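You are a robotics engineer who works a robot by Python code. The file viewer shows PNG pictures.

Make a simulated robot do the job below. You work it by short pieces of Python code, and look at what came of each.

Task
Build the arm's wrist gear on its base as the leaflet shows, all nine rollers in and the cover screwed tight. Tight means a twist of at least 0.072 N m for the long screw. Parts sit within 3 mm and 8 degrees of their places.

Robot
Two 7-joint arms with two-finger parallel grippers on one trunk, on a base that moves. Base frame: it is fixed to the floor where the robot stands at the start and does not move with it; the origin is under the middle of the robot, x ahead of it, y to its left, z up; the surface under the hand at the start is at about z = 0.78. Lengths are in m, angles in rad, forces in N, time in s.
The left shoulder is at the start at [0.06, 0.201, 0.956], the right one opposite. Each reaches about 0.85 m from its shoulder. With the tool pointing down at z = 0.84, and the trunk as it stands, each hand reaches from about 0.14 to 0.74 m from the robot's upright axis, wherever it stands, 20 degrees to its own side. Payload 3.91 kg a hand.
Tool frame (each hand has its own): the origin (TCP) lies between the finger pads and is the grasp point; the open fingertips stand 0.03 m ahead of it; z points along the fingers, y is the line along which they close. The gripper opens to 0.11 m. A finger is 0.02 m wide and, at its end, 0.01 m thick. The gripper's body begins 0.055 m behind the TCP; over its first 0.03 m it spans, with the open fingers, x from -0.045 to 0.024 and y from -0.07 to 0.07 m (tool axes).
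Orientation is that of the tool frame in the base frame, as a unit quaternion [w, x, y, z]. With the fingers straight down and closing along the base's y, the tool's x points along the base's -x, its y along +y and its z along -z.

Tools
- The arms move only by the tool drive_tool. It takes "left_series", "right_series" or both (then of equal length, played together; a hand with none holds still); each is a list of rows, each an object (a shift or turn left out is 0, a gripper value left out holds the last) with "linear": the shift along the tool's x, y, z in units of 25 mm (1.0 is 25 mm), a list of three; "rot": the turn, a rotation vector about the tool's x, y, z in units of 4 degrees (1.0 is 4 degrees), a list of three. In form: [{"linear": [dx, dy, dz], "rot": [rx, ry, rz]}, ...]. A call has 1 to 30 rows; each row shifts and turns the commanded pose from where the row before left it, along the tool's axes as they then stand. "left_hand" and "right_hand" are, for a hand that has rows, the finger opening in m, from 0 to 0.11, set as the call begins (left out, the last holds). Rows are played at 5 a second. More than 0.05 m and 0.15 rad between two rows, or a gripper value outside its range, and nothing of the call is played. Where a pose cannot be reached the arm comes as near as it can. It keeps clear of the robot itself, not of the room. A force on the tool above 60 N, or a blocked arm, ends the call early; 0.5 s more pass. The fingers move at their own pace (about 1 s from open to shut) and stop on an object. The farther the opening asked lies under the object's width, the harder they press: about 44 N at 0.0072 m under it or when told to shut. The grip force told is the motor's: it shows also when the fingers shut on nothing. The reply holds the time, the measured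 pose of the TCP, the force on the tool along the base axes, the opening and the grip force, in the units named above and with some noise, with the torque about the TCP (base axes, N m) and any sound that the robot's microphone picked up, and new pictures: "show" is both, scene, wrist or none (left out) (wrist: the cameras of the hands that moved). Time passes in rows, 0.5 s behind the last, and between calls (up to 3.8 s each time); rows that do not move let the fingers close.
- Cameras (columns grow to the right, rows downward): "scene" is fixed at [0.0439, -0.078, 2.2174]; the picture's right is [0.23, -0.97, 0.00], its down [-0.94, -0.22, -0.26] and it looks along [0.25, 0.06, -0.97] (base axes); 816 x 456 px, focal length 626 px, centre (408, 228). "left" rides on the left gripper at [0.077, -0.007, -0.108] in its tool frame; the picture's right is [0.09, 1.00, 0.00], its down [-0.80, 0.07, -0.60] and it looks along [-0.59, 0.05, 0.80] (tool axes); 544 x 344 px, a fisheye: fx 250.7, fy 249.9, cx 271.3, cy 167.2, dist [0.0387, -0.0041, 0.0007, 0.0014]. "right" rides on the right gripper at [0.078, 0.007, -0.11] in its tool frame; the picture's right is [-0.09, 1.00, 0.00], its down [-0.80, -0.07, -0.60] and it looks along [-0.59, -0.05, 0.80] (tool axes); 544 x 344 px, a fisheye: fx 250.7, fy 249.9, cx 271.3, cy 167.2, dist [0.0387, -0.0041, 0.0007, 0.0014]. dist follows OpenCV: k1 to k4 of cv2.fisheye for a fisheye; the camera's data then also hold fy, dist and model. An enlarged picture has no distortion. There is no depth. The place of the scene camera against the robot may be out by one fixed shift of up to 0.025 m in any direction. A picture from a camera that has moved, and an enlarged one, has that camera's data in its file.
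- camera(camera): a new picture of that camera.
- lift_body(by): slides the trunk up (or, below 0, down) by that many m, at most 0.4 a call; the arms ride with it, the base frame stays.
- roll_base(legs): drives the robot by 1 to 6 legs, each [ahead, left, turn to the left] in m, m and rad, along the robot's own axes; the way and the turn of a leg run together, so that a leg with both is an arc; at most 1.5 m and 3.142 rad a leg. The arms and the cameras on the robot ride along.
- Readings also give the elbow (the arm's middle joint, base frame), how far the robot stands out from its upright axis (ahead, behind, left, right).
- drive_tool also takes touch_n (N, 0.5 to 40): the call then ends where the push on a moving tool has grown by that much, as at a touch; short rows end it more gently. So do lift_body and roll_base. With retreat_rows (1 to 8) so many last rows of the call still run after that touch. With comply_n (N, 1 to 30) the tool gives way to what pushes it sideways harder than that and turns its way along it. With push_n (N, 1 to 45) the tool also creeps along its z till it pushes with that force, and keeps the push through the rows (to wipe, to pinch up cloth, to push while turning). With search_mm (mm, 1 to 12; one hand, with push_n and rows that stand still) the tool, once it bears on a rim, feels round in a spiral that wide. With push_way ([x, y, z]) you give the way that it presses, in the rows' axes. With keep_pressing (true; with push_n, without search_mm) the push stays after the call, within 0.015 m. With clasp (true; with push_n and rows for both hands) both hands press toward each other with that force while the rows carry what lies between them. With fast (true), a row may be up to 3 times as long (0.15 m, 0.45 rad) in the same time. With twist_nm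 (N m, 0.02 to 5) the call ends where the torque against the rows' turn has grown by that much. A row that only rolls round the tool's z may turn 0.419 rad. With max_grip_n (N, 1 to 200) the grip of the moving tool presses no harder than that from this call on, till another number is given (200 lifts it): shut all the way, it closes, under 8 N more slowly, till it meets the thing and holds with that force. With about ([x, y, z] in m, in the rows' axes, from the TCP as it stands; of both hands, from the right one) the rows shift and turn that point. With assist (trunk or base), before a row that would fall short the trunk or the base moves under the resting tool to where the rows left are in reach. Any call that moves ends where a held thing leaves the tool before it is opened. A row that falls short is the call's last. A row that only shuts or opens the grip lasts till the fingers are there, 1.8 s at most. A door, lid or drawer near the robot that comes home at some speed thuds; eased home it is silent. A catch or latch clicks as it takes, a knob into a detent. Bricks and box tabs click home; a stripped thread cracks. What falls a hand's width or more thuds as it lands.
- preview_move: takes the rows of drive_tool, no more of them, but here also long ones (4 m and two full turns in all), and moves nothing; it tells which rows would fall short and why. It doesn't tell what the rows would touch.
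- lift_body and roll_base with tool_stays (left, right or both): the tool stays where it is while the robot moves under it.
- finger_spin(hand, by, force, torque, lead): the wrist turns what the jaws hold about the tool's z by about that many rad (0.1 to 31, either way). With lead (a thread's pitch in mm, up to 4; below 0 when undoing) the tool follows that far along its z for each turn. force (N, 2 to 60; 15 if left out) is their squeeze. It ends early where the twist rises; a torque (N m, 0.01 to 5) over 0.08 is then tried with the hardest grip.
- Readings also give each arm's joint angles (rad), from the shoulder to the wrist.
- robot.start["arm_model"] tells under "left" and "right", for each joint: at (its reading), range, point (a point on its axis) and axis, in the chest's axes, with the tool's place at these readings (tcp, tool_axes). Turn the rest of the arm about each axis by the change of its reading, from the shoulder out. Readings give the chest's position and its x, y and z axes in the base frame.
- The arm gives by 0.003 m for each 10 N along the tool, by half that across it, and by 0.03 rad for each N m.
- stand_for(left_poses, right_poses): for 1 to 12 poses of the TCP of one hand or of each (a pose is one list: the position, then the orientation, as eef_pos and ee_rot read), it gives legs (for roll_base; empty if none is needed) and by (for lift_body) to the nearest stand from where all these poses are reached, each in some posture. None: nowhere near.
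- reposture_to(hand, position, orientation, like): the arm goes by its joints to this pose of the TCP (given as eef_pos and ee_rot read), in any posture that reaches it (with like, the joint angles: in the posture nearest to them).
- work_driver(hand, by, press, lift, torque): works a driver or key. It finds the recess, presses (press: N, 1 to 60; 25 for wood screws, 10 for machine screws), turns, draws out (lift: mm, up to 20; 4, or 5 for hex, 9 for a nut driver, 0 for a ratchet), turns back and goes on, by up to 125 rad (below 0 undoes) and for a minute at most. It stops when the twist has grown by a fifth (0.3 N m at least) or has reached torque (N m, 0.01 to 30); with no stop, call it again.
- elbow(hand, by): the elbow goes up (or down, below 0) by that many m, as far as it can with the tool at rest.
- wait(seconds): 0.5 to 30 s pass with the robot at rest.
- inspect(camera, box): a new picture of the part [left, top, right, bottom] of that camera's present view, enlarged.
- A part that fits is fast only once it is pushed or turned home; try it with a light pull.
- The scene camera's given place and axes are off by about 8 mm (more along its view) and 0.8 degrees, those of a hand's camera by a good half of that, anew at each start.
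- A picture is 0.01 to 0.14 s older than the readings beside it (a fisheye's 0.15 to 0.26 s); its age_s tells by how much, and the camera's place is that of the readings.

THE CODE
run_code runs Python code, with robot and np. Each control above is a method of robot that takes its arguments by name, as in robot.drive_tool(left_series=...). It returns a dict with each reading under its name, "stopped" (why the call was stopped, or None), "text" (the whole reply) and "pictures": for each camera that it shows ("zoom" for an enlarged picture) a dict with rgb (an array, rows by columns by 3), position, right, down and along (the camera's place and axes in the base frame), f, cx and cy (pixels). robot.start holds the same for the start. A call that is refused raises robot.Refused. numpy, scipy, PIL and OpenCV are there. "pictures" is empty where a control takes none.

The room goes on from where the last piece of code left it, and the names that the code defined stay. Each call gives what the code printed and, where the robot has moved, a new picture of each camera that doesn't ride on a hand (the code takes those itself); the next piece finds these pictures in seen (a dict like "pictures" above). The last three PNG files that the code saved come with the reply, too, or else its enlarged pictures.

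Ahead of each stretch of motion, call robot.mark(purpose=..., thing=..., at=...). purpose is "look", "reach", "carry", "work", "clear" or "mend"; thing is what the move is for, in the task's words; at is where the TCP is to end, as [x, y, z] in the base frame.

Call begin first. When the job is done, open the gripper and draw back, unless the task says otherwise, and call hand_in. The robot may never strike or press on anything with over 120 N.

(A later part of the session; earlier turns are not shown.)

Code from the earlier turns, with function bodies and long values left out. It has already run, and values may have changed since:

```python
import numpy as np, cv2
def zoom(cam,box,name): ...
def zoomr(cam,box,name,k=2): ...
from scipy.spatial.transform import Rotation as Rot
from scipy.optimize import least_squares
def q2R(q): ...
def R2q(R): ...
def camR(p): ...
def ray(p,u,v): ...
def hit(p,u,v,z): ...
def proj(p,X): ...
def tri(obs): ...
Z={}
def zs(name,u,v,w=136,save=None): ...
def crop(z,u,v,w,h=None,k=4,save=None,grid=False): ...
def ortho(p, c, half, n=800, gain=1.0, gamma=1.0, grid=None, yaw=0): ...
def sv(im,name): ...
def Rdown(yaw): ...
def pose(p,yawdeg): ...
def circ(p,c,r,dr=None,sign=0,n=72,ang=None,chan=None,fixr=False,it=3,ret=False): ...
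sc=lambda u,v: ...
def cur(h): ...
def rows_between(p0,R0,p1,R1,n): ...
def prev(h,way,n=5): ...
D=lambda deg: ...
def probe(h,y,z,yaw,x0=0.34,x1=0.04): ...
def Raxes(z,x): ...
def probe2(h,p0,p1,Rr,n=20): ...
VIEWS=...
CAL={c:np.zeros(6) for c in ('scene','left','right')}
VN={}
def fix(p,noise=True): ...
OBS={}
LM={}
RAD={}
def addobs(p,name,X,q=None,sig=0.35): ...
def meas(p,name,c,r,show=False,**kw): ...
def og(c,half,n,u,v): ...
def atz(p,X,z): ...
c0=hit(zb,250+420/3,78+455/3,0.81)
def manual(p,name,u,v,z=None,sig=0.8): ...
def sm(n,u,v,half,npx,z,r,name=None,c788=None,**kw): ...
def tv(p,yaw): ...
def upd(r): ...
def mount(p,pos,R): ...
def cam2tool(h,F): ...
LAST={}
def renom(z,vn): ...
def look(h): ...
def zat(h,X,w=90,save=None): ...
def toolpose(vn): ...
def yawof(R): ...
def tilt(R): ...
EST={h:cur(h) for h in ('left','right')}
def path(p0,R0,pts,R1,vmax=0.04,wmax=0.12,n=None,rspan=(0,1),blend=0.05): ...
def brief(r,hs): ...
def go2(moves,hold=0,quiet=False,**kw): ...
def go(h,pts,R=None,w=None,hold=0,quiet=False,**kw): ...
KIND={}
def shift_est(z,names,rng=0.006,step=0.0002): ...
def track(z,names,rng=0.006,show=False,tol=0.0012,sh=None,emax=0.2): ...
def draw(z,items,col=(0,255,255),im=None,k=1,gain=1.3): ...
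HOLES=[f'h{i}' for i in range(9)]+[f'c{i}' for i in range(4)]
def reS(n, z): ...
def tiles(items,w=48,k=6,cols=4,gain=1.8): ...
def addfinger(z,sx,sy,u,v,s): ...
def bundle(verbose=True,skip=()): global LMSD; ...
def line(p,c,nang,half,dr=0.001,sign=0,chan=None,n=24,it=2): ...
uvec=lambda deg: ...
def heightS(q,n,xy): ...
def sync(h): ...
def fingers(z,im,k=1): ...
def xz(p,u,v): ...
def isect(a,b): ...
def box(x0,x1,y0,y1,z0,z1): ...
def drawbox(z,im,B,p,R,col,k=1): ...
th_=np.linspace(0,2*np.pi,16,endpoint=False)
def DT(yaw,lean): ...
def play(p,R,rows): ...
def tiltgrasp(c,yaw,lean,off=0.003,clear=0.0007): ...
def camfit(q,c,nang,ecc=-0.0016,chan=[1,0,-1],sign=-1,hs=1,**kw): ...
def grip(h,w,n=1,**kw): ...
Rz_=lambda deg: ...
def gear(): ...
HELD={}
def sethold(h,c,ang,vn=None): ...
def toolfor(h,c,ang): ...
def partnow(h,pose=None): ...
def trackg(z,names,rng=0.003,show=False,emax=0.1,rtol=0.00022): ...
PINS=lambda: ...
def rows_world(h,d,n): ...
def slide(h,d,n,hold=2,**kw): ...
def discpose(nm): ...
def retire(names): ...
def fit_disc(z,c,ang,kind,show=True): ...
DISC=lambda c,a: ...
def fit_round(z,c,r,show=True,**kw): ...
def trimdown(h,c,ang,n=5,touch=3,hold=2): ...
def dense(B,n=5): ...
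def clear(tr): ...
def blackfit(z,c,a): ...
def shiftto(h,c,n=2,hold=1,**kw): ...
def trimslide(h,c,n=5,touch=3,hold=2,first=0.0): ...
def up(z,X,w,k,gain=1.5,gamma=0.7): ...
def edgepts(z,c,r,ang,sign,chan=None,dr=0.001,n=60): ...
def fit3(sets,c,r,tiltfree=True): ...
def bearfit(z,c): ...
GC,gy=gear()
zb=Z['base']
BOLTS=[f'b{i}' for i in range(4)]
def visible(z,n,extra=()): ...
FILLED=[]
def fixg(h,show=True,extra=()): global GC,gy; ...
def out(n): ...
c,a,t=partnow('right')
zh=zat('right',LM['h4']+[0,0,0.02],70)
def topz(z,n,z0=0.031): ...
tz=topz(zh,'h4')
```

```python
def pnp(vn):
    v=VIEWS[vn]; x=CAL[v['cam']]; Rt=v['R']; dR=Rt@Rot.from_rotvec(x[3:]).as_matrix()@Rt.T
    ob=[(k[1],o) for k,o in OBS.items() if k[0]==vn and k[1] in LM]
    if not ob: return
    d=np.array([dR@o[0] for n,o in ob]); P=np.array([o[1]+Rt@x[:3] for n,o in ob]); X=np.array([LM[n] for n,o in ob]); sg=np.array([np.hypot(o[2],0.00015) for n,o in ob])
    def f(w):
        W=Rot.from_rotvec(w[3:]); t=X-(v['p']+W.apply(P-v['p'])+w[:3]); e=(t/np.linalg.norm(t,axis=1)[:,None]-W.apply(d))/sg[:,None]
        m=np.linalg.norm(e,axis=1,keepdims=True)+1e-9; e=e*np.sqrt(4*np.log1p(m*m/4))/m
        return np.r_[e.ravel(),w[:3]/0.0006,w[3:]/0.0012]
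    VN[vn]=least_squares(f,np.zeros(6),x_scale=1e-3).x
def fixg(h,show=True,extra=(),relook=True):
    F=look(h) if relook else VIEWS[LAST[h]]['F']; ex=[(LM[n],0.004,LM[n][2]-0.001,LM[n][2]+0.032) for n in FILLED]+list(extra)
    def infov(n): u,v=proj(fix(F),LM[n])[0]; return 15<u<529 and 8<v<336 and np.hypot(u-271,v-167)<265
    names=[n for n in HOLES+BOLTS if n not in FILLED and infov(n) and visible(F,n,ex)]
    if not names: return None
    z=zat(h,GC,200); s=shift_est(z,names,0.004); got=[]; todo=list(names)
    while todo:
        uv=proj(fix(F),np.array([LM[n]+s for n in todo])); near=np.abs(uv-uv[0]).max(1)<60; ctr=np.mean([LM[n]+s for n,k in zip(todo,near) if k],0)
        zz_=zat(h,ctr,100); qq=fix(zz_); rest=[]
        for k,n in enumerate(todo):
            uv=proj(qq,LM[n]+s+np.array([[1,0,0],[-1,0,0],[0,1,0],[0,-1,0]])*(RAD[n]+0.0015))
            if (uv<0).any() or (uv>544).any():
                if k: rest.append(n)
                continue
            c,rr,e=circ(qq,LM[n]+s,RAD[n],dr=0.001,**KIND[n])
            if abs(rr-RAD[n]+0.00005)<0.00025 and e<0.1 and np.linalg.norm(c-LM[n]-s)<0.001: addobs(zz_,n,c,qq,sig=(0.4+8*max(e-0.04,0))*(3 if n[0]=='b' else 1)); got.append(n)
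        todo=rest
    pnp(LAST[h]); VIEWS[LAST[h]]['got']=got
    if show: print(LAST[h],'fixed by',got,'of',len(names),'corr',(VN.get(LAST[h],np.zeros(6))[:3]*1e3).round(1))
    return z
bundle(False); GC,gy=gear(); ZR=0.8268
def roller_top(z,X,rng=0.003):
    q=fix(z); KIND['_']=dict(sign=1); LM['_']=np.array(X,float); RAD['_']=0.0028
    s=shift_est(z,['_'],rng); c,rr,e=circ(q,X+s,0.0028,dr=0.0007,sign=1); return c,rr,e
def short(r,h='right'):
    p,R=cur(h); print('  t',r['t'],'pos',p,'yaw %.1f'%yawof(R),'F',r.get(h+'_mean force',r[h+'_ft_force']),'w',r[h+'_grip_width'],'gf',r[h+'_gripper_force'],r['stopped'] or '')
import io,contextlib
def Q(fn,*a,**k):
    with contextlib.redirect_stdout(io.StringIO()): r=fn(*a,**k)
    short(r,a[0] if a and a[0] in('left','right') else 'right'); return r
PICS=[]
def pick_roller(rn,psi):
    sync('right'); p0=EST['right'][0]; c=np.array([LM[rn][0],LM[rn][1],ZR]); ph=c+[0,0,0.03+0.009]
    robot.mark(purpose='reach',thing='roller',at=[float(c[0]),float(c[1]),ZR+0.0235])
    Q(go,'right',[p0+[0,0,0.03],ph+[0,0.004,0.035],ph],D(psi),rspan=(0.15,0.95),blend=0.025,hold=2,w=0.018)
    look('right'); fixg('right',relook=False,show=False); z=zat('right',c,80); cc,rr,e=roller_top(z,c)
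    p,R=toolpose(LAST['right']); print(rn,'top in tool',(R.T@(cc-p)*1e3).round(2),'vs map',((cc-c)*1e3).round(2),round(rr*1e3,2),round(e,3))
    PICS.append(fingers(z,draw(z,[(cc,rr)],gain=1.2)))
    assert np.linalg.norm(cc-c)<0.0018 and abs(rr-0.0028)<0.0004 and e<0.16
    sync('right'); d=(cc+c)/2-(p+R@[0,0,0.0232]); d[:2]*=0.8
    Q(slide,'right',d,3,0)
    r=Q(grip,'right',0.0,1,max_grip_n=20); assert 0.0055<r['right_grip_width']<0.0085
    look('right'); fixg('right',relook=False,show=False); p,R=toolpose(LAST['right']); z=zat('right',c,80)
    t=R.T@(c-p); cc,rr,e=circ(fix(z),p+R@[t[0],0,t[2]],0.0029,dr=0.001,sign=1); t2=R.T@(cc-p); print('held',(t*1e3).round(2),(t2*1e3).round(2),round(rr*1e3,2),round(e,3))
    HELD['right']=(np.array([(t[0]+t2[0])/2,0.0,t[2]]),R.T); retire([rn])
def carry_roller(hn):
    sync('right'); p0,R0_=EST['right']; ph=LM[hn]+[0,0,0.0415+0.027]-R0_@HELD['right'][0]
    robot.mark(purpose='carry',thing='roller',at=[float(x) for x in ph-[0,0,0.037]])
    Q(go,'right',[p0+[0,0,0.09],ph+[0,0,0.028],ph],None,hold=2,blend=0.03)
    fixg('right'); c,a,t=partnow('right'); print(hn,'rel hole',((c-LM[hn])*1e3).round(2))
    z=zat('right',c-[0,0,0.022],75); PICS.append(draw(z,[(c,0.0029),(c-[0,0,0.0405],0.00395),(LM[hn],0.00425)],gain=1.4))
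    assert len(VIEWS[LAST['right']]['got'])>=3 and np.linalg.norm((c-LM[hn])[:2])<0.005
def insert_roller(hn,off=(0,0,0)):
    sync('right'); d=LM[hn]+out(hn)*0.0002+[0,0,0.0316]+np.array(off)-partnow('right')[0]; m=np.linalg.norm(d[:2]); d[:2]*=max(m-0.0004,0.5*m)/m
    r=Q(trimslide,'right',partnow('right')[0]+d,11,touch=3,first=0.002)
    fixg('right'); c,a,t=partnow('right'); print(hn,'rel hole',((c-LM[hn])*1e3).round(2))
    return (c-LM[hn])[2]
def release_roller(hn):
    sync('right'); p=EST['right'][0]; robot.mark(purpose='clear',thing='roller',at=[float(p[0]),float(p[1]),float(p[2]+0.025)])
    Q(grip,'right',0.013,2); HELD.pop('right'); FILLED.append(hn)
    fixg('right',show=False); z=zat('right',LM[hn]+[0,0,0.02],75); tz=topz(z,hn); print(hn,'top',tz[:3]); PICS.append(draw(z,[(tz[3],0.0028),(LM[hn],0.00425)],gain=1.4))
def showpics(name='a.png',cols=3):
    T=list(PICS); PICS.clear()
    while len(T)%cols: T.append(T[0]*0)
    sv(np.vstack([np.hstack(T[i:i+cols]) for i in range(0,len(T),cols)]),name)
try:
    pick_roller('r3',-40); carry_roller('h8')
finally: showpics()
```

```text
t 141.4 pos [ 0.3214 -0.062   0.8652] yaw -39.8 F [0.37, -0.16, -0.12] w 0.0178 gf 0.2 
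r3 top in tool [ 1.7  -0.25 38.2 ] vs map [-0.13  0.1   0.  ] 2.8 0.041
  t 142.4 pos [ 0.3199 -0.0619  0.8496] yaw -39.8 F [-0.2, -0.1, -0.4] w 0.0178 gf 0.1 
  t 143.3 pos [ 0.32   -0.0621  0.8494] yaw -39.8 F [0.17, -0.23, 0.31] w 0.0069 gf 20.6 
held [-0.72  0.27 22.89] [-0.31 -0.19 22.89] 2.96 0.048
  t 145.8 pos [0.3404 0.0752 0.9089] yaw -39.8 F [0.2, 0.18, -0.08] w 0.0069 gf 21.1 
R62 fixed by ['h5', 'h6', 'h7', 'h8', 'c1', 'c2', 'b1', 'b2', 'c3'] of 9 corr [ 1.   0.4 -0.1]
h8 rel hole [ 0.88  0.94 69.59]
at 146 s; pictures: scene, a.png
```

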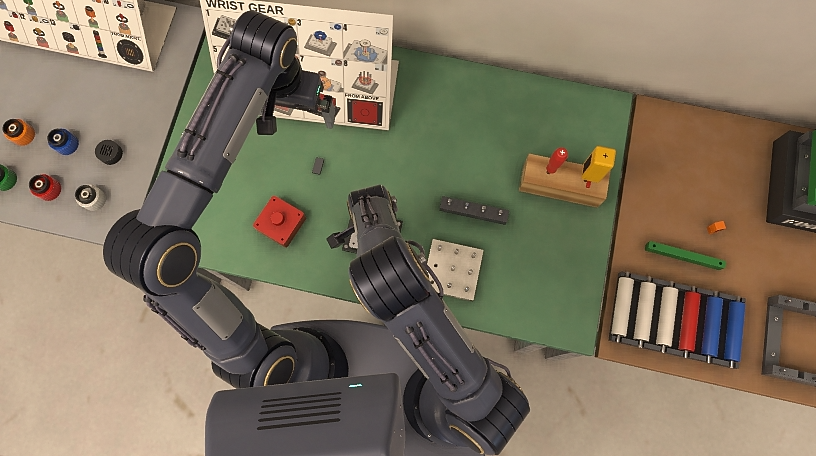

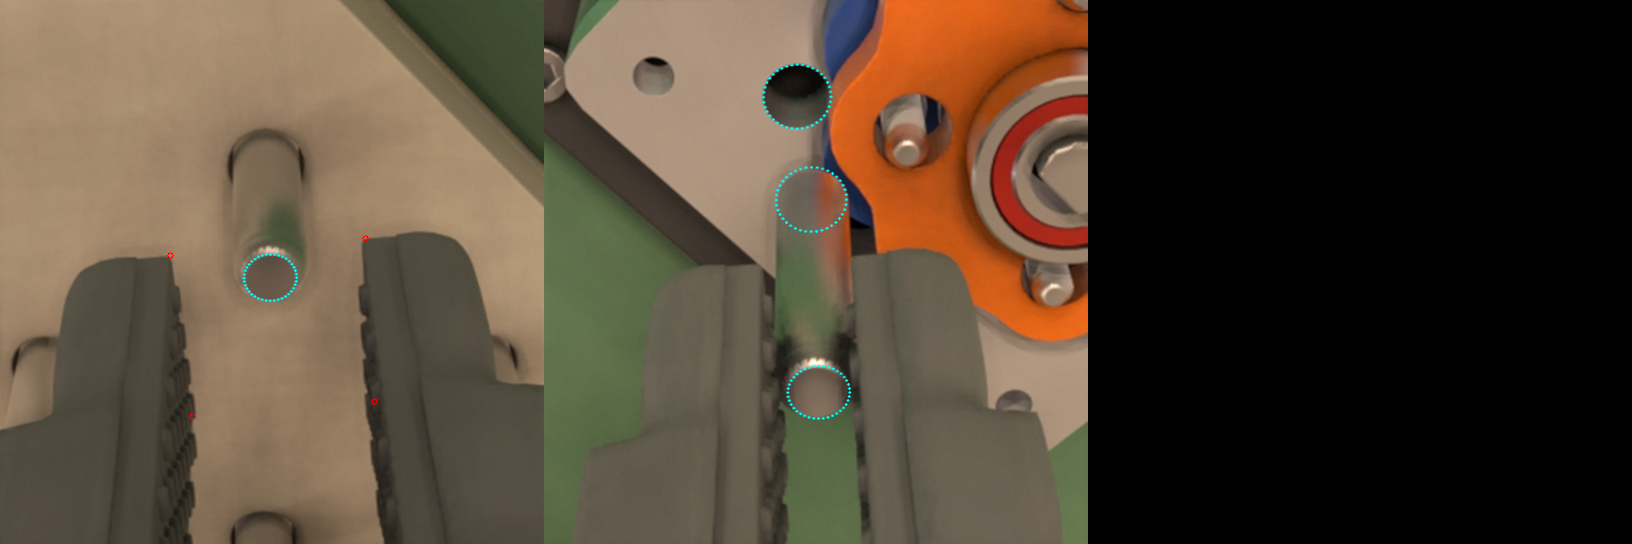

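```python
try:
    dz=insert_roller('h8'); assert dz<0.0335
    release_roller('h8')
    pick_roller('r7',-60); carry_roller('h3')
finally: showpics()
```

```text
t 148.8 pos [0.3406 0.0749 0.8699] yaw -39.8 F [-0.01, 0.43, -0.33] w 0.0069 gf 20.5 
R63 fixed by ['h5', 'h6', 'c2', 'b2', 'h7', 'c3', 'b1'] of 7 corr [-0.3 -0.   0.7]
h8 rel hole [ 0.66 -0.53 31.21]
  t 149.8 pos [0.3408 0.0747 0.8703] yaw -39.8 F [-0.04, -0.03, -0.22] w 0.0128 gf 0.1 
h8 top (array([-0.02, -0.02, 31.62]), np.float64(2.97), np.float64(0.104))
  t 152.3 pos [ 0.2779 -0.1012  0.8646] yaw -60.0 F [0.0, -0.15, -0.63] w 0.0178 gf 0.1 
r7 top in tool [-0.66  1.83 38.5 ] vs map [-0.33 -0.25  0.  ] 2.74 0.065
  t 153.3 pos [ 0.2808 -0.1005  0.8484] yaw -60.0 F [-0.5, -0.3, -0.5] w 0.0178 gf 0.0 
  t 155.5 pos [ 0.2816 -0.1009  0.8493] yaw -59.9 F [-0.36, -0.72, 0.04] w 0.0065 gf 37.8 
held [ 0.23 -0.93 22.83] [-0.63 -0.08 22.83] 2.94 0.068
  t 159.1 pos [0.388 0.113 0.907] yaw -60.1 F [0.01, -0.05, -0.02] w 0.0065 gf 37.5 
R67 fixed by ['h3', 'h5', 'h6', 'c1', 'c2', 'b1', 'c3', 'b2'] of 8 corr [-0.2  0.9 -0.1]
h3 rel hole [ 0.82  0.04 68.18]
at 159 s; pictures: scene, a.png
```

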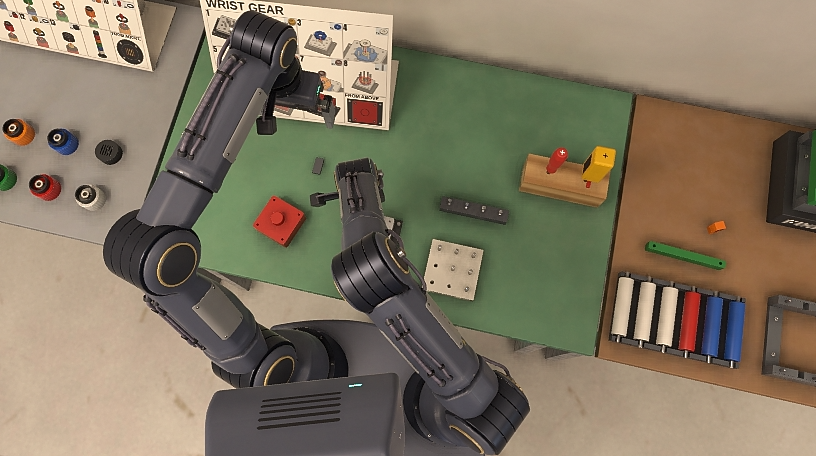

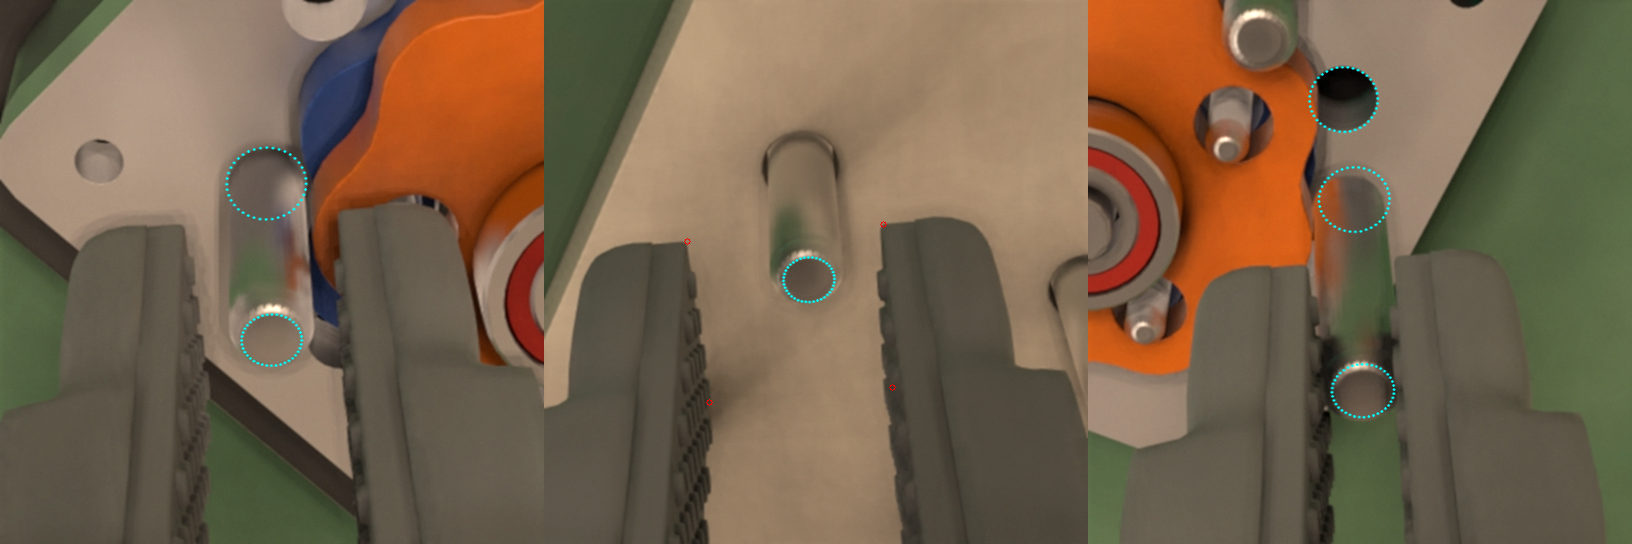

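```python
try:
    HELD['right']=(HELD['right'][0]+[-0.0007,-0.00025,0],HELD['right'][1])
    dz=insert_roller('h3'); assert dz<0.0335
    release_roller('h3')
    pick_roller('r0',-80); carry_roller('h7')
finally: showpics()
```

```text
t 162.1 pos [0.3881 0.115  0.872 ] yaw -60.1 F [0.13, -0.85, -0.68] w 0.0065 gf 38.2 
R68 fixed by ['h5', 'h6', 'c2', 'c1', 'b1', 'c3', 'b2'] of 7 corr [-0.7  0.2 -0.6]
h3 rel hole [ 0.36  0.19 32.46]
  t 163.1 pos [0.3882 0.1148 0.8722] yaw -60.2 F [0.04, -0.32, 0.03] w 0.0128 gf 0.0 
h3 top (array([-0.12, -0.06, 30.98]), np.float64(2.87), np.float64(0.089))
  t 165.4 pos [ 0.3596 -0.0605  0.8659] yaw -80.2 F [-0.03, -0.14, -0.21] w 0.0175 gf 0.1 
r0 top in tool [-0.7   1.99 39.94] vs map [ 1.57 -0.11  0.  ] 2.68 0.121
  t 166.4 pos [ 0.36   -0.0608  0.8481] yaw -80.2 F [0.1, -0.4, -0.2] w 0.0175 gf 0.1 
  t 167.3 pos [ 0.3599 -0.0606  0.8484] yaw -80.2 F [0.08, 0.16, 0.25] w 0.0068 gf 20.7 
held [-0.83 -0.06 22.43] [-0.24  0.17 22.43] 2.95 0.031
  t 169.8 pos [0.3294 0.0911 0.909 ] yaw -80.2 F [0.43, 0.46, -0.11] w 0.0067 gf 19.6 
R72 fixed by ['h5', 'h6', 'h7', 'c1', 'c2', 'b2', 'c0', 'b1'] of 8 corr [ 0.2 -0.1 -0.9]
h7 rel hole [ 0.08 -1.74 69.95]
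at 170 s; pictures: scene, a.png
```

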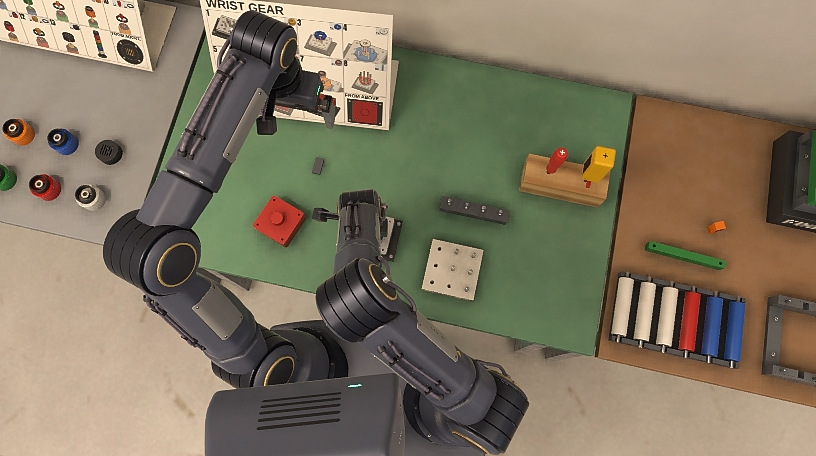

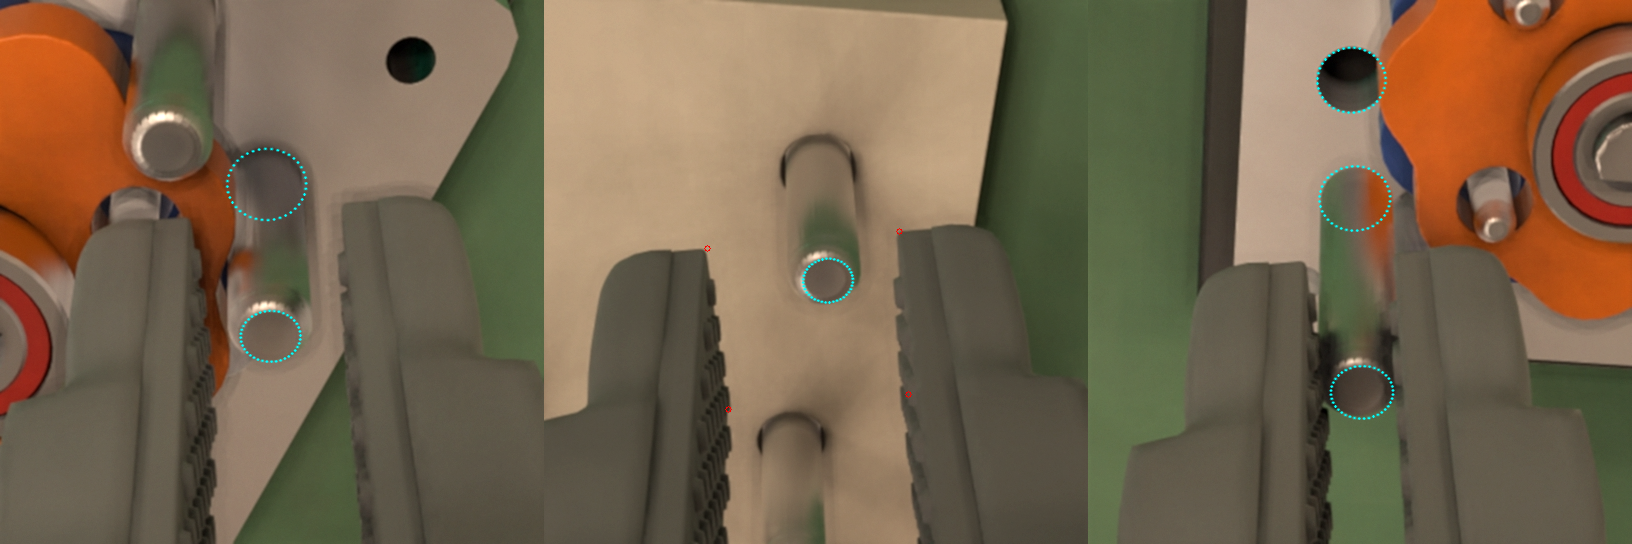

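```python
try:
    dz=insert_roller('h7'); assert dz<0.0335
    release_roller('h7')
    pick_roller('r4',0); carry_roller('h0')
finally: showpics()
```

```text
t 173.1 pos [0.3298 0.0935 0.8692] yaw -80.2 F [-0.35, -0.37, 1.94] w 0.0067 gf 20.1 stopped in row 14 (right hand): the force on the tool changed by as much as was asked; the commanded pose now lies on the row's line, as far along as the tool got
R73 fixed by ['h5', 'h6', 'c2', 'b2', 'c0', 'c1', 'b1'] of 7 corr [0.  0.2 0.5]
h7 rel hole [ 0.51 -0.3  30.91]
  t 173.8 pos [0.3298 0.0937 0.8691] yaw -80.2 F [-0.75, 0.35, 0.19] w 0.0128 gf 0.1 
h7 top (array([ 0.26,  0.03, 31.62]), np.float64(2.83), np.float64(0.09))
  t 178.7 pos [ 0.3205 -0.1023  0.8651] yaw -0.1 F [0.27, -0.12, 0.01] w 0.0179 gf 0.1 
r4 top in tool [-0.24 -0.13 39.28] vs map [ 0.07 -0.03  0.  ] 2.8 0.07
  t 179.6 pos [ 0.3205 -0.1024  0.8506] yaw -0.1 F [0.4, 0.0, 0.0] w 0.0179 gf 0.1 
  t 181.2 pos [ 0.3197 -0.102   0.8497] yaw -0.1 F [-0.12, -0.13, 0.08] w 0.0061 gf 33.6 
held [-0.21 -0.18 23.96] [ 0.31 -0.33 23.96] 2.98 0.069
  t 184.1 pos [0.3619 0.0686 0.9054] yaw -0.1 F [-0.21, 0.06, -0.24] w 0.0062 gf 34.0 
R77 fixed by ['h0', 'c3', 'b3', 'h6', 'c2', 'c1'] of 6 corr [-0.6  0.2 -0.4]
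h0 rel hole [ 0.69  1.8  65.02]
at 184 s; pictures: scene, a.png
```

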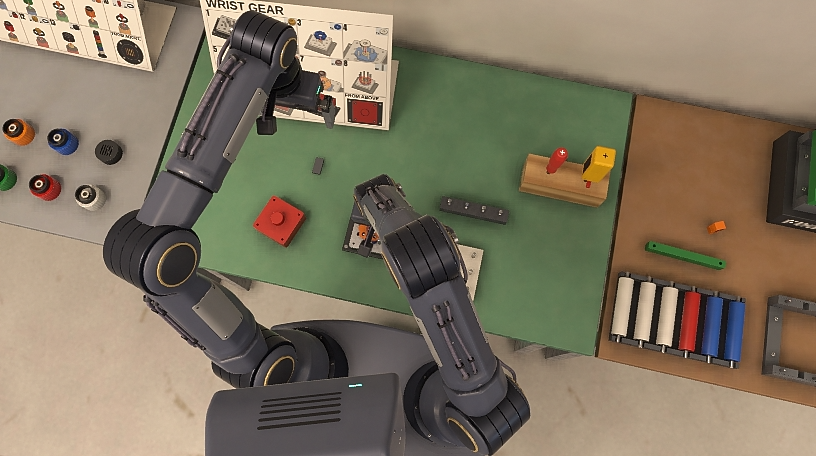

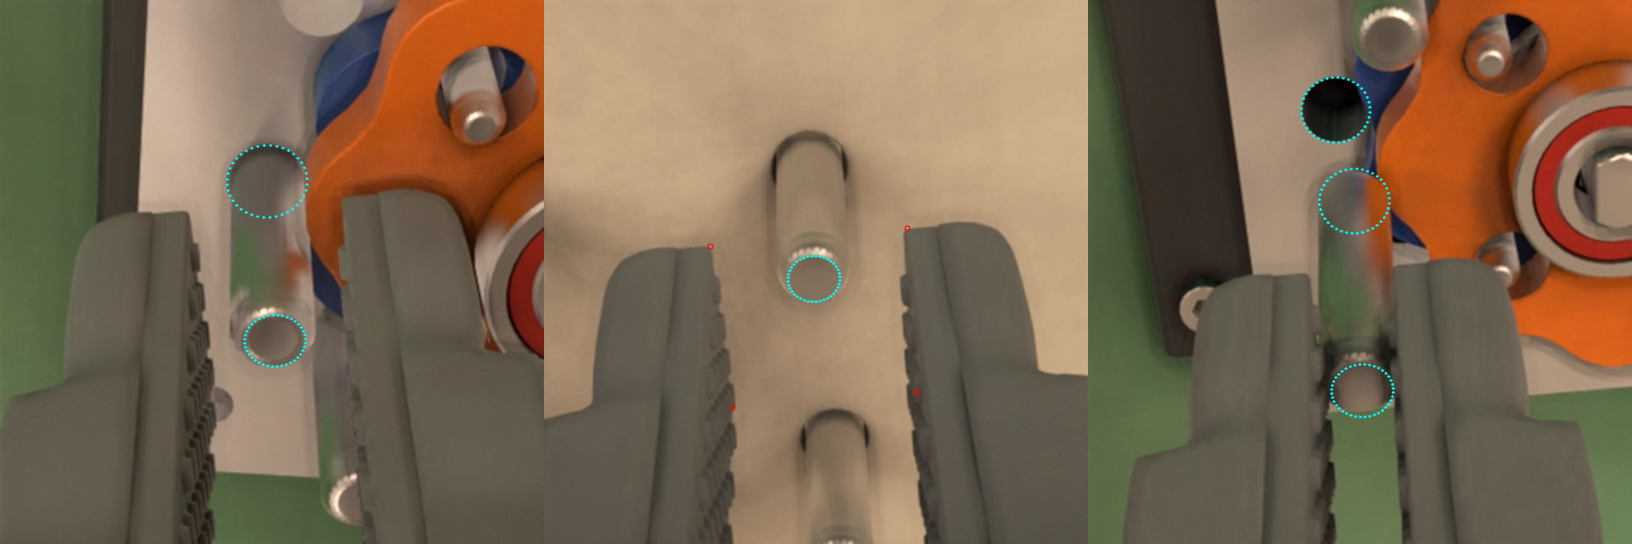

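```python
try:
    dz=insert_roller('h0'); assert dz<0.0335
    release_roller('h0')
    pick_roller('r8',20); carry_roller('h5')
finally: showpics()
```

```text
t 187.0 pos [0.3588 0.0668 0.8722] yaw -0.1 F [0.59, -1.08, 0.01] w 0.0061 gf 34.0 
R78 fixed by ['h6', 'c2', 'c3', 'b3'] of 4 corr [0.3 0.7 0.7]
h0 rel hole [-1.03  0.5  32.95]
  t 187.8 pos [0.3589 0.0666 0.8726] yaw -0.1 F [0.16, -0.16, -0.28] w 0.0132 gf 0.0 
h0 top (array([ 0.  ,  0.07, 31.54]), np.float64(3.0), np.float64(0.107))
  t 190.5 pos [ 0.2802 -0.1446  0.8651] yaw 20.0 F [0.14, -0.27, -0.53] w 0.0181 gf 0.1 
r8 top in tool [-1.21  1.57 38.43] vs map [ 0.12 -0.65  0.  ] 2.82 0.087
  t 191.5 pos [ 0.2798 -0.1414  0.8507] yaw 19.9 F [-0.5, 0.5, 0.4] w 0.0181 gf 0.0 
  t 192.7 pos [ 0.2812 -0.1411  0.8504] yaw 20.0 F [-0.16, -0.23, 0.28] w 0.0063 gf 36.3 
held [ 0.56 -0.48 24.17] [ 0.41 -0.2  24.17] 2.99 0.047
  t 196.7 pos [0.3497 0.1274 0.9065] yaw 20.0 F [0.09, 0.11, -0.24] w 0.0067 gf 36.9 
R82 fixed by ['h5', 'h6', 'c2', 'b2', 'c0', 'c3', 'b3'] of 7 corr [ 0.1  0.5 -0.3]
h5 rel hole [-0.77  0.55 65.49]
at 197 s; pictures: scene, a.png
```

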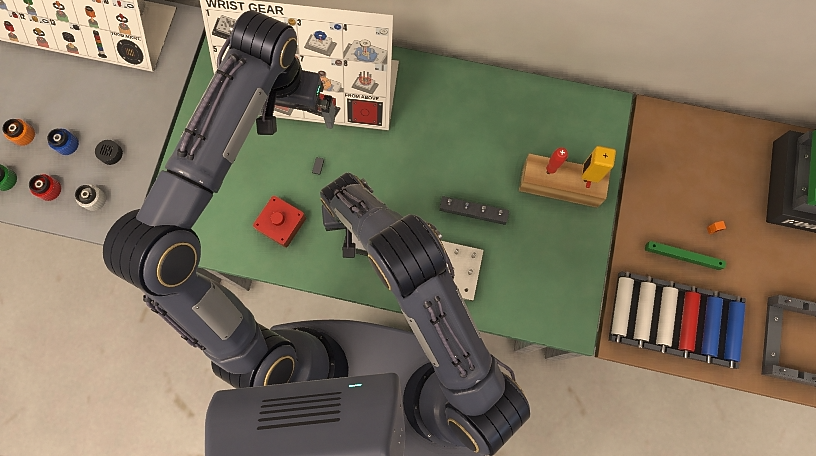

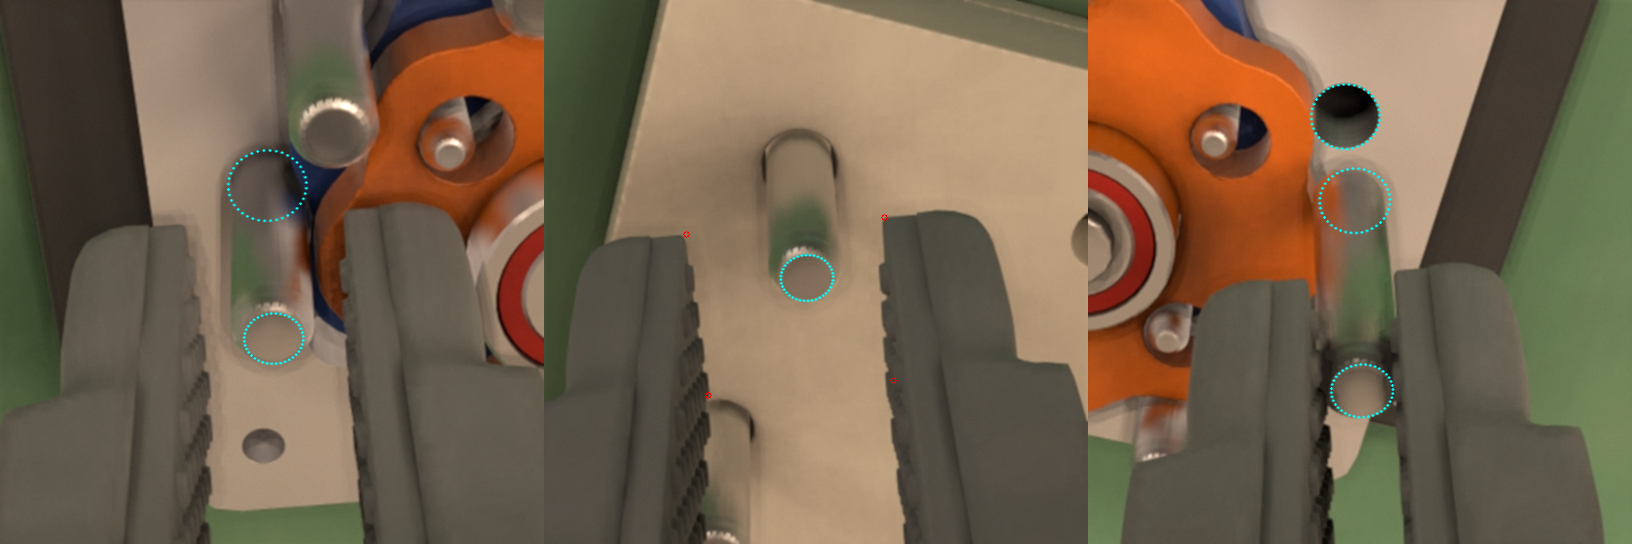

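```python
try:
    dz=insert_roller('h5'); assert dz<0.0335
    release_roller('h5')
    pick_roller('r1',40); carry_roller('h1')
finally: showpics()
```

```text
t 200.2 pos [0.3512 0.1273 0.8751] yaw 20.1 F [0.04, 0.89, -0.36] w 0.0067 gf 36.4 
R83 fixed by ['h6', 'c2', 'b2', 'c0', 'c3', 'b3'] of 7 corr [-0.3  0.1 -1.2]
h5 rel hole [ 0.55  0.23 33.25]
  t 201.2 pos [0.3509 0.127  0.8727] yaw 20.1 F [-0.2, 0.92, 0.11] w 0.0124 gf 0.0 
h5 top (array([ 0.01, -0.02, 31.48]), np.float64(2.92), np.float64(0.09))
  t 204.6 pos [ 0.3592 -0.1005  0.8673] yaw 40.0 F [-0.14, -0.03, -0.04] w 0.0176 gf 0.0 
r1 top in tool [-1.17 -0.32 40.04] vs map [0.11 0.88 0.  ] 2.87 0.111
  t 205.6 pos [ 0.3599 -0.1003  0.8484] yaw 39.9 F [0.3, 0.2, 0.4] w 0.0176 gf 0.0 
  t 206.7 pos [ 0.3606 -0.1014  0.8475] yaw 40.0 F [-0.3, 0.24, -0.08] w 0.0066 gf 20.8 
held [ 0.66 -0.43 22.23] [ 0.16 -0.13 22.23] 2.86 0.087
  t 209.4 pos [0.379  0.0733 0.9076] yaw 40.0 F [0.27, 0.29, -0.16] w 0.007 gf 20.3 
R87 fixed by ['h1', 'c0', 'c3', 'b0', 'c2', 'b3'] of 6 corr [ 0.5  1.2 -0.8]
h1 rel hole [-0.71  0.03 68.78]
at 209 s; pictures: scene, a.png
```

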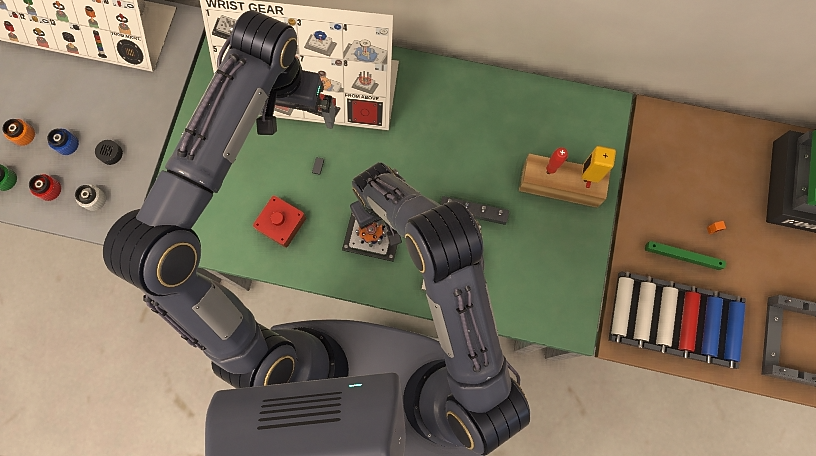

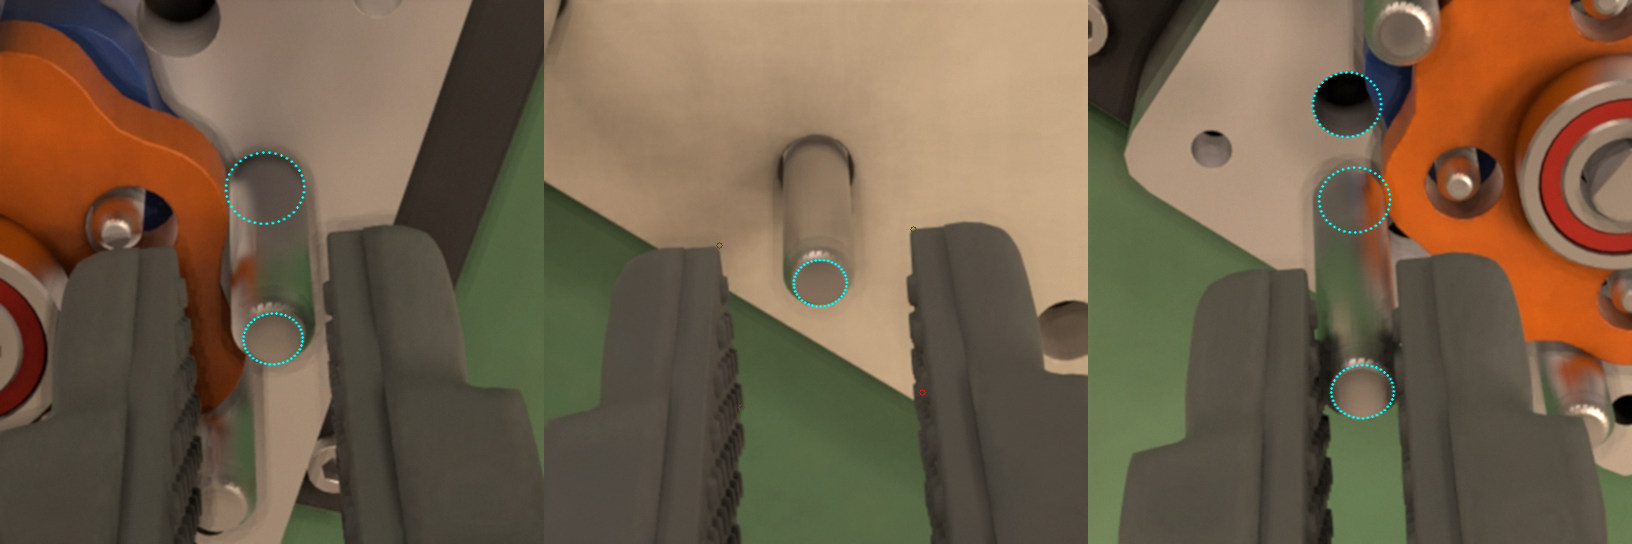

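```python
try:
    HELD['right']=(HELD['right'][0]+[0,-0.00035,0],HELD['right'][1])
    dz=insert_roller('h1',off=(0,0,0.0003)); assert dz<0.0338
    release_roller('h1')
    pick_roller('r5',60); carry_roller('h6')
finally: showpics()
```

```text
t 212.4 pos [0.3807 0.0759 0.8692] yaw 40.0 F [0.26, -0.14, -0.12] w 0.007 gf 20.5 
R88 fixed by ['c2', 'c3', 'b3', 'b0'] of 4 corr [-0. -0.  0.]
h1 rel hole [ 0.25  0.27 31.19]
  t 213.2 pos [0.3809 0.0755 0.8696] yaw 40.0 F [-0.09, -0.06, -0.01] w 0.0129 gf 0.1 
h1 top (array([ 0.16, -0.21, 31.34]), np.float64(2.92), np.float64(0.121))
  t 215.9 pos [ 0.3192 -0.1411  0.8671] yaw 60.1 F [0.24, 0.48, -0.5] w 0.0176 gf 0.2 
r5 top in tool [ 0.03 -0.8  40.72] vs map [-0.15 -0.01  0.  ] 2.82 0.079
  t 216.9 pos [ 0.3204 -0.1428  0.8486] yaw 60.1 F [-0.4, 0.3, -0.2] w 0.0176 gf 0.1 
  t 218.4 pos [ 0.32   -0.1427  0.8486] yaw 59.9 F [0.13, -0.05, 0.27] w 0.0066 gf 37.9 
held [-1.14  1.   21.95] [-1.   -0.25 21.95] 2.98 0.054
  t 222.8 pos [0.3327 0.1111 0.9079] yaw 59.9 F [0.02, -0.16, -0.3] w 0.0066 gf 37.7 
R92 fixed by ['h6', 'c2', 'c3', 'c0', 'b0', 'b3'] of 6 corr [-0.6  2.  -0.7]
h6 rel hole [-0.5  -0.15 68.61]
at 223 s; pictures: scene, a.png
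```

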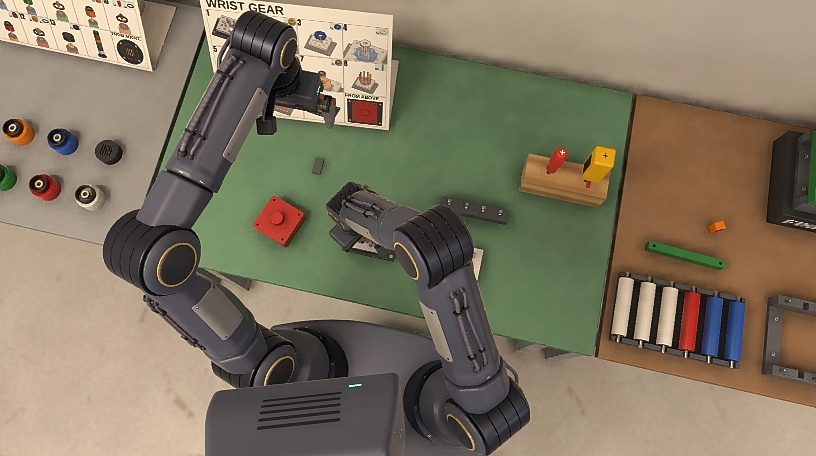

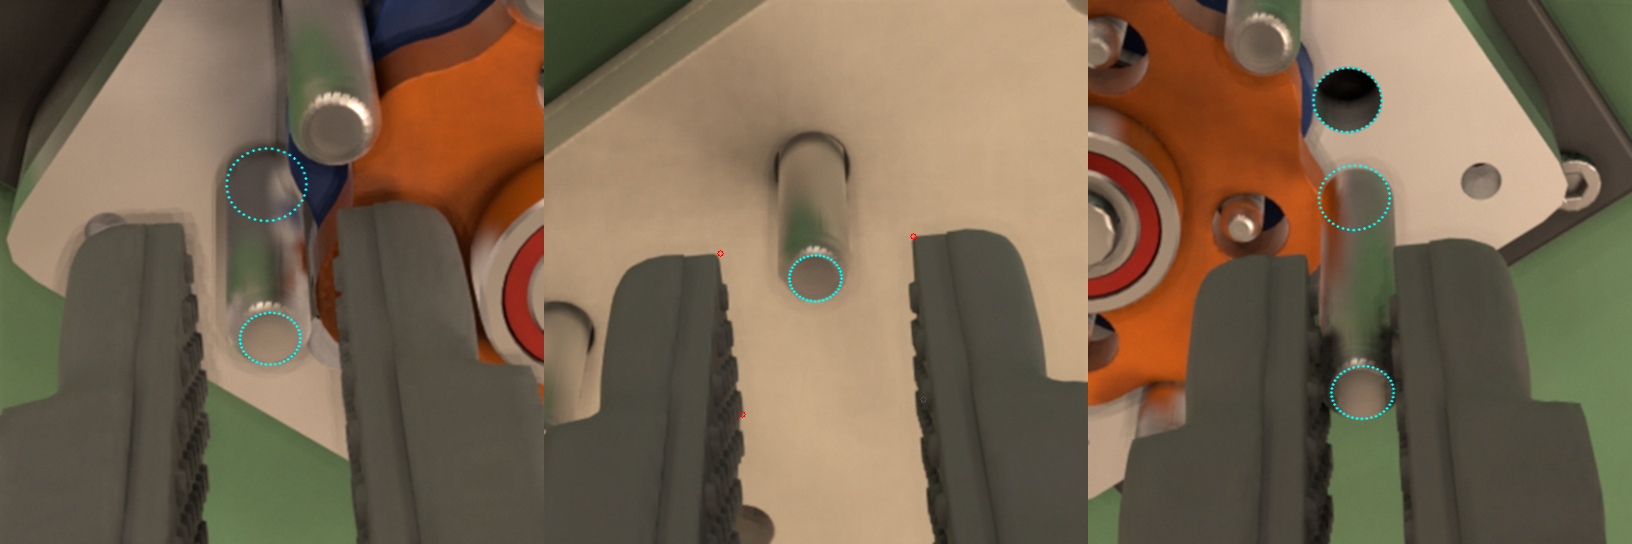

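```python
try:
    HELD['right']=(HELD['right'][0]+[0,0.00035,0],HELD['right'][1])
    dz=insert_roller('h6',off=(0,0,0.0006)); assert dz<0.034
    release_roller('h6')
    pick_roller('r2',80); carry_roller('h2')
finally: showpics()
```

```text
t 225.7 pos [0.3315 0.1138 0.8703] yaw 59.9 F [0.07, -0.74, -0.29] w 0.0066 gf 38.1 
R93 fixed by ['c0', 'b0', 'c3', 'b3'] of 4 corr [ 0.4  0.3 -0.2]
h6 rel hole [-0.3   0.61 32.07]
  t 226.7 pos [0.3316 0.1135 0.8707] yaw 59.9 F [-0.03, -0.04, -0.24] w 0.0125 gf 0.0 
h6 top (array([-0.06,  0.04, 31.04]), np.float64(3.05), np.float64(0.092))
  t 230.2 pos [ 0.3581 -0.1415  0.8658] yaw 80.2 F [-0.15, 0.08, -0.16] w 0.0178 gf 0.1 
r2 top in tool [-0.9  -1.59 39.08] vs map [-0.38 -0.21  0.  ] 2.72 0.184
Traceback (most recent call last):
  File "code102", line 6, in <module>
    pick_roller('r2',80); carry_roller('h2')
    ~~~~~~~~~~~^^^^^^^^^
  File "code95", line 50, in pick_roller
    assert np.linalg.norm(cc-c)<0.0018 and abs(rr-0.0028)<0.0004 and e<0.16
           ^^^^^^^^^^^^^^^^^^^^^^^^^^^^^^^^^^^^^^^^^^^^^^^^^^^^^^^^^^^^^^^^
AssertionError
at 230 s; pictures: scene, a.png
```

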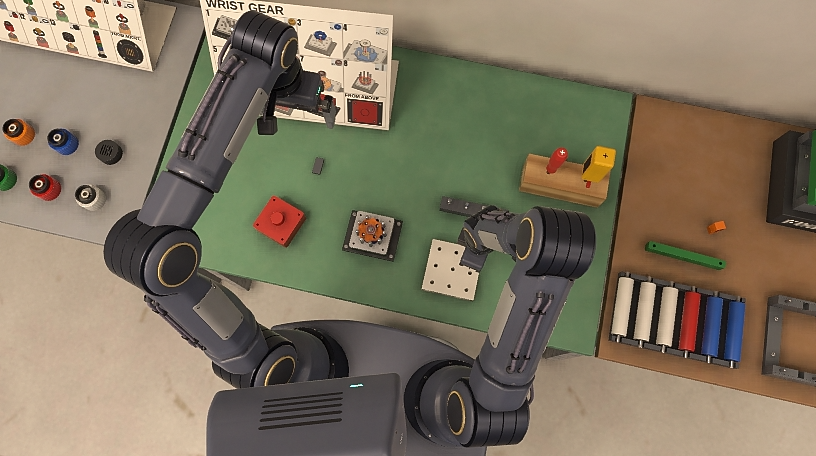

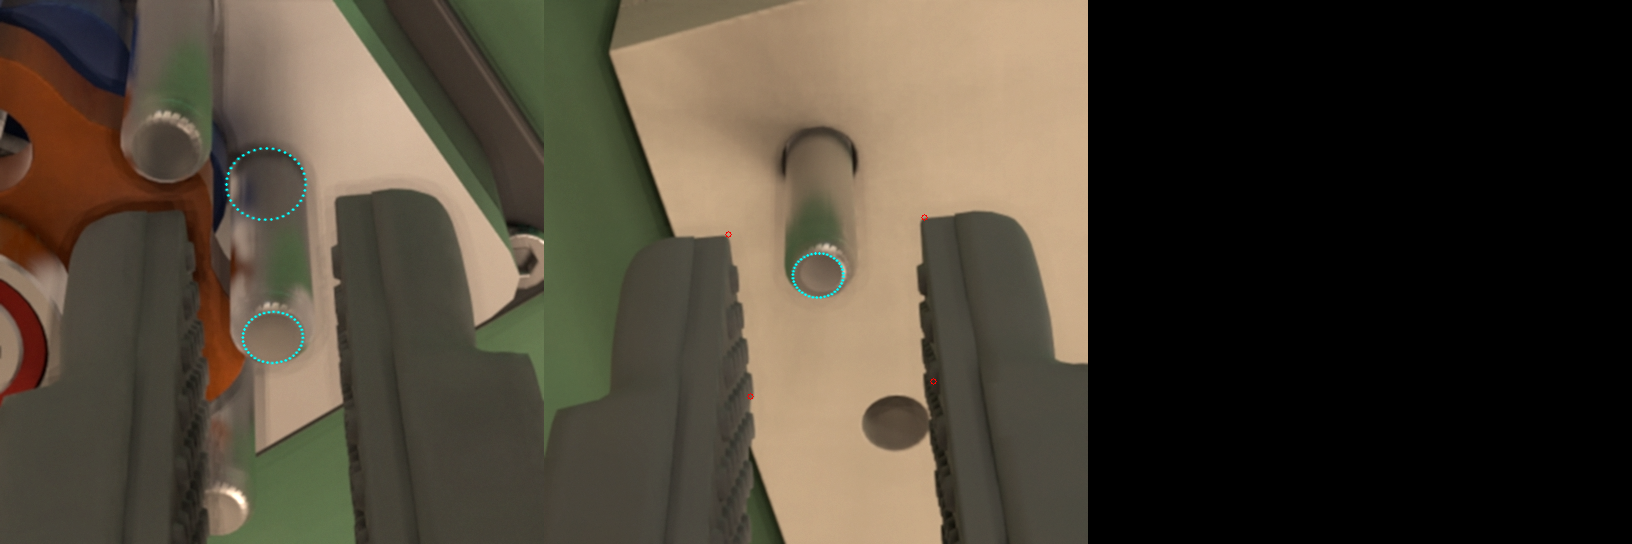

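```python
for nm,(u,v,w) in dict(cover2=(279,220,110),drv2=(575,172,130),g8=(374,232,70)).items(): zs(nm,u,v,w)['view']='S'
sv(Z['drv2']['rgb'],'b.png')
rn='r2'; c=np.array([LM[rn][0],LM[rn][1],ZR]); p,R=toolpose(LAST['right'])
try:
    sync('right'); d=c-(p+R@[0,0,0.0234]); d[:2]*=0.8
    Q(slide,'right',d,3,0)
    r=Q(grip,'right',0.0,1,max_grip_n=20); assert 0.0055<r['right_grip_width']<0.0085
    look('right'); fixg('right',relook=False,show=False); p,R=toolpose(LAST['right']); z=zat('right',c,80)
    t=R.T@(c-p); cc,rr,e=circ(fix(z),p+R@[t[0],0,t[2]],0.0029,dr=0.001,sign=1); t2=R.T@(cc-p); print('held',(t*1e3).round(2),(t2*1e3).round(2),round(rr*1e3,2),round(e,3))
    HELD['right']=(np.array([(t[0]+t2[0])/2,0.0,t[2]]),R.T); retire([rn])
    carry_roller('h2')
finally: showpics(cols=1)
```

```text
t 231.2 pos [ 0.3605 -0.1421  0.8488] yaw 80.2 F [0.5, -0.5, 0.3] w 0.0178 gf 0.0 
  t 232.4 pos [ 0.3602 -0.141   0.8485] yaw 80.2 F [-0.06, -0.08, 0.46] w 0.0063 gf 33.5 
held [ 0.44  0.63 22.9 ] [ 0.4  -0.25 22.9 ] 2.98 0.034
  t 235.5 pos [0.3911 0.0946 0.9068] yaw 80.2 F [-0.07, -0.38, -0.33] w 0.0065 gf 34.7 
R97 fixed by ['h2', 'c0', 'b0', 'c3', 'b3'] of 5 corr [ 0.4  0.6 -0.5]
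h2 rel hole [ 0.48  1.74 66.83]
at 236 s; pictures: scene, b.png, a.png
```

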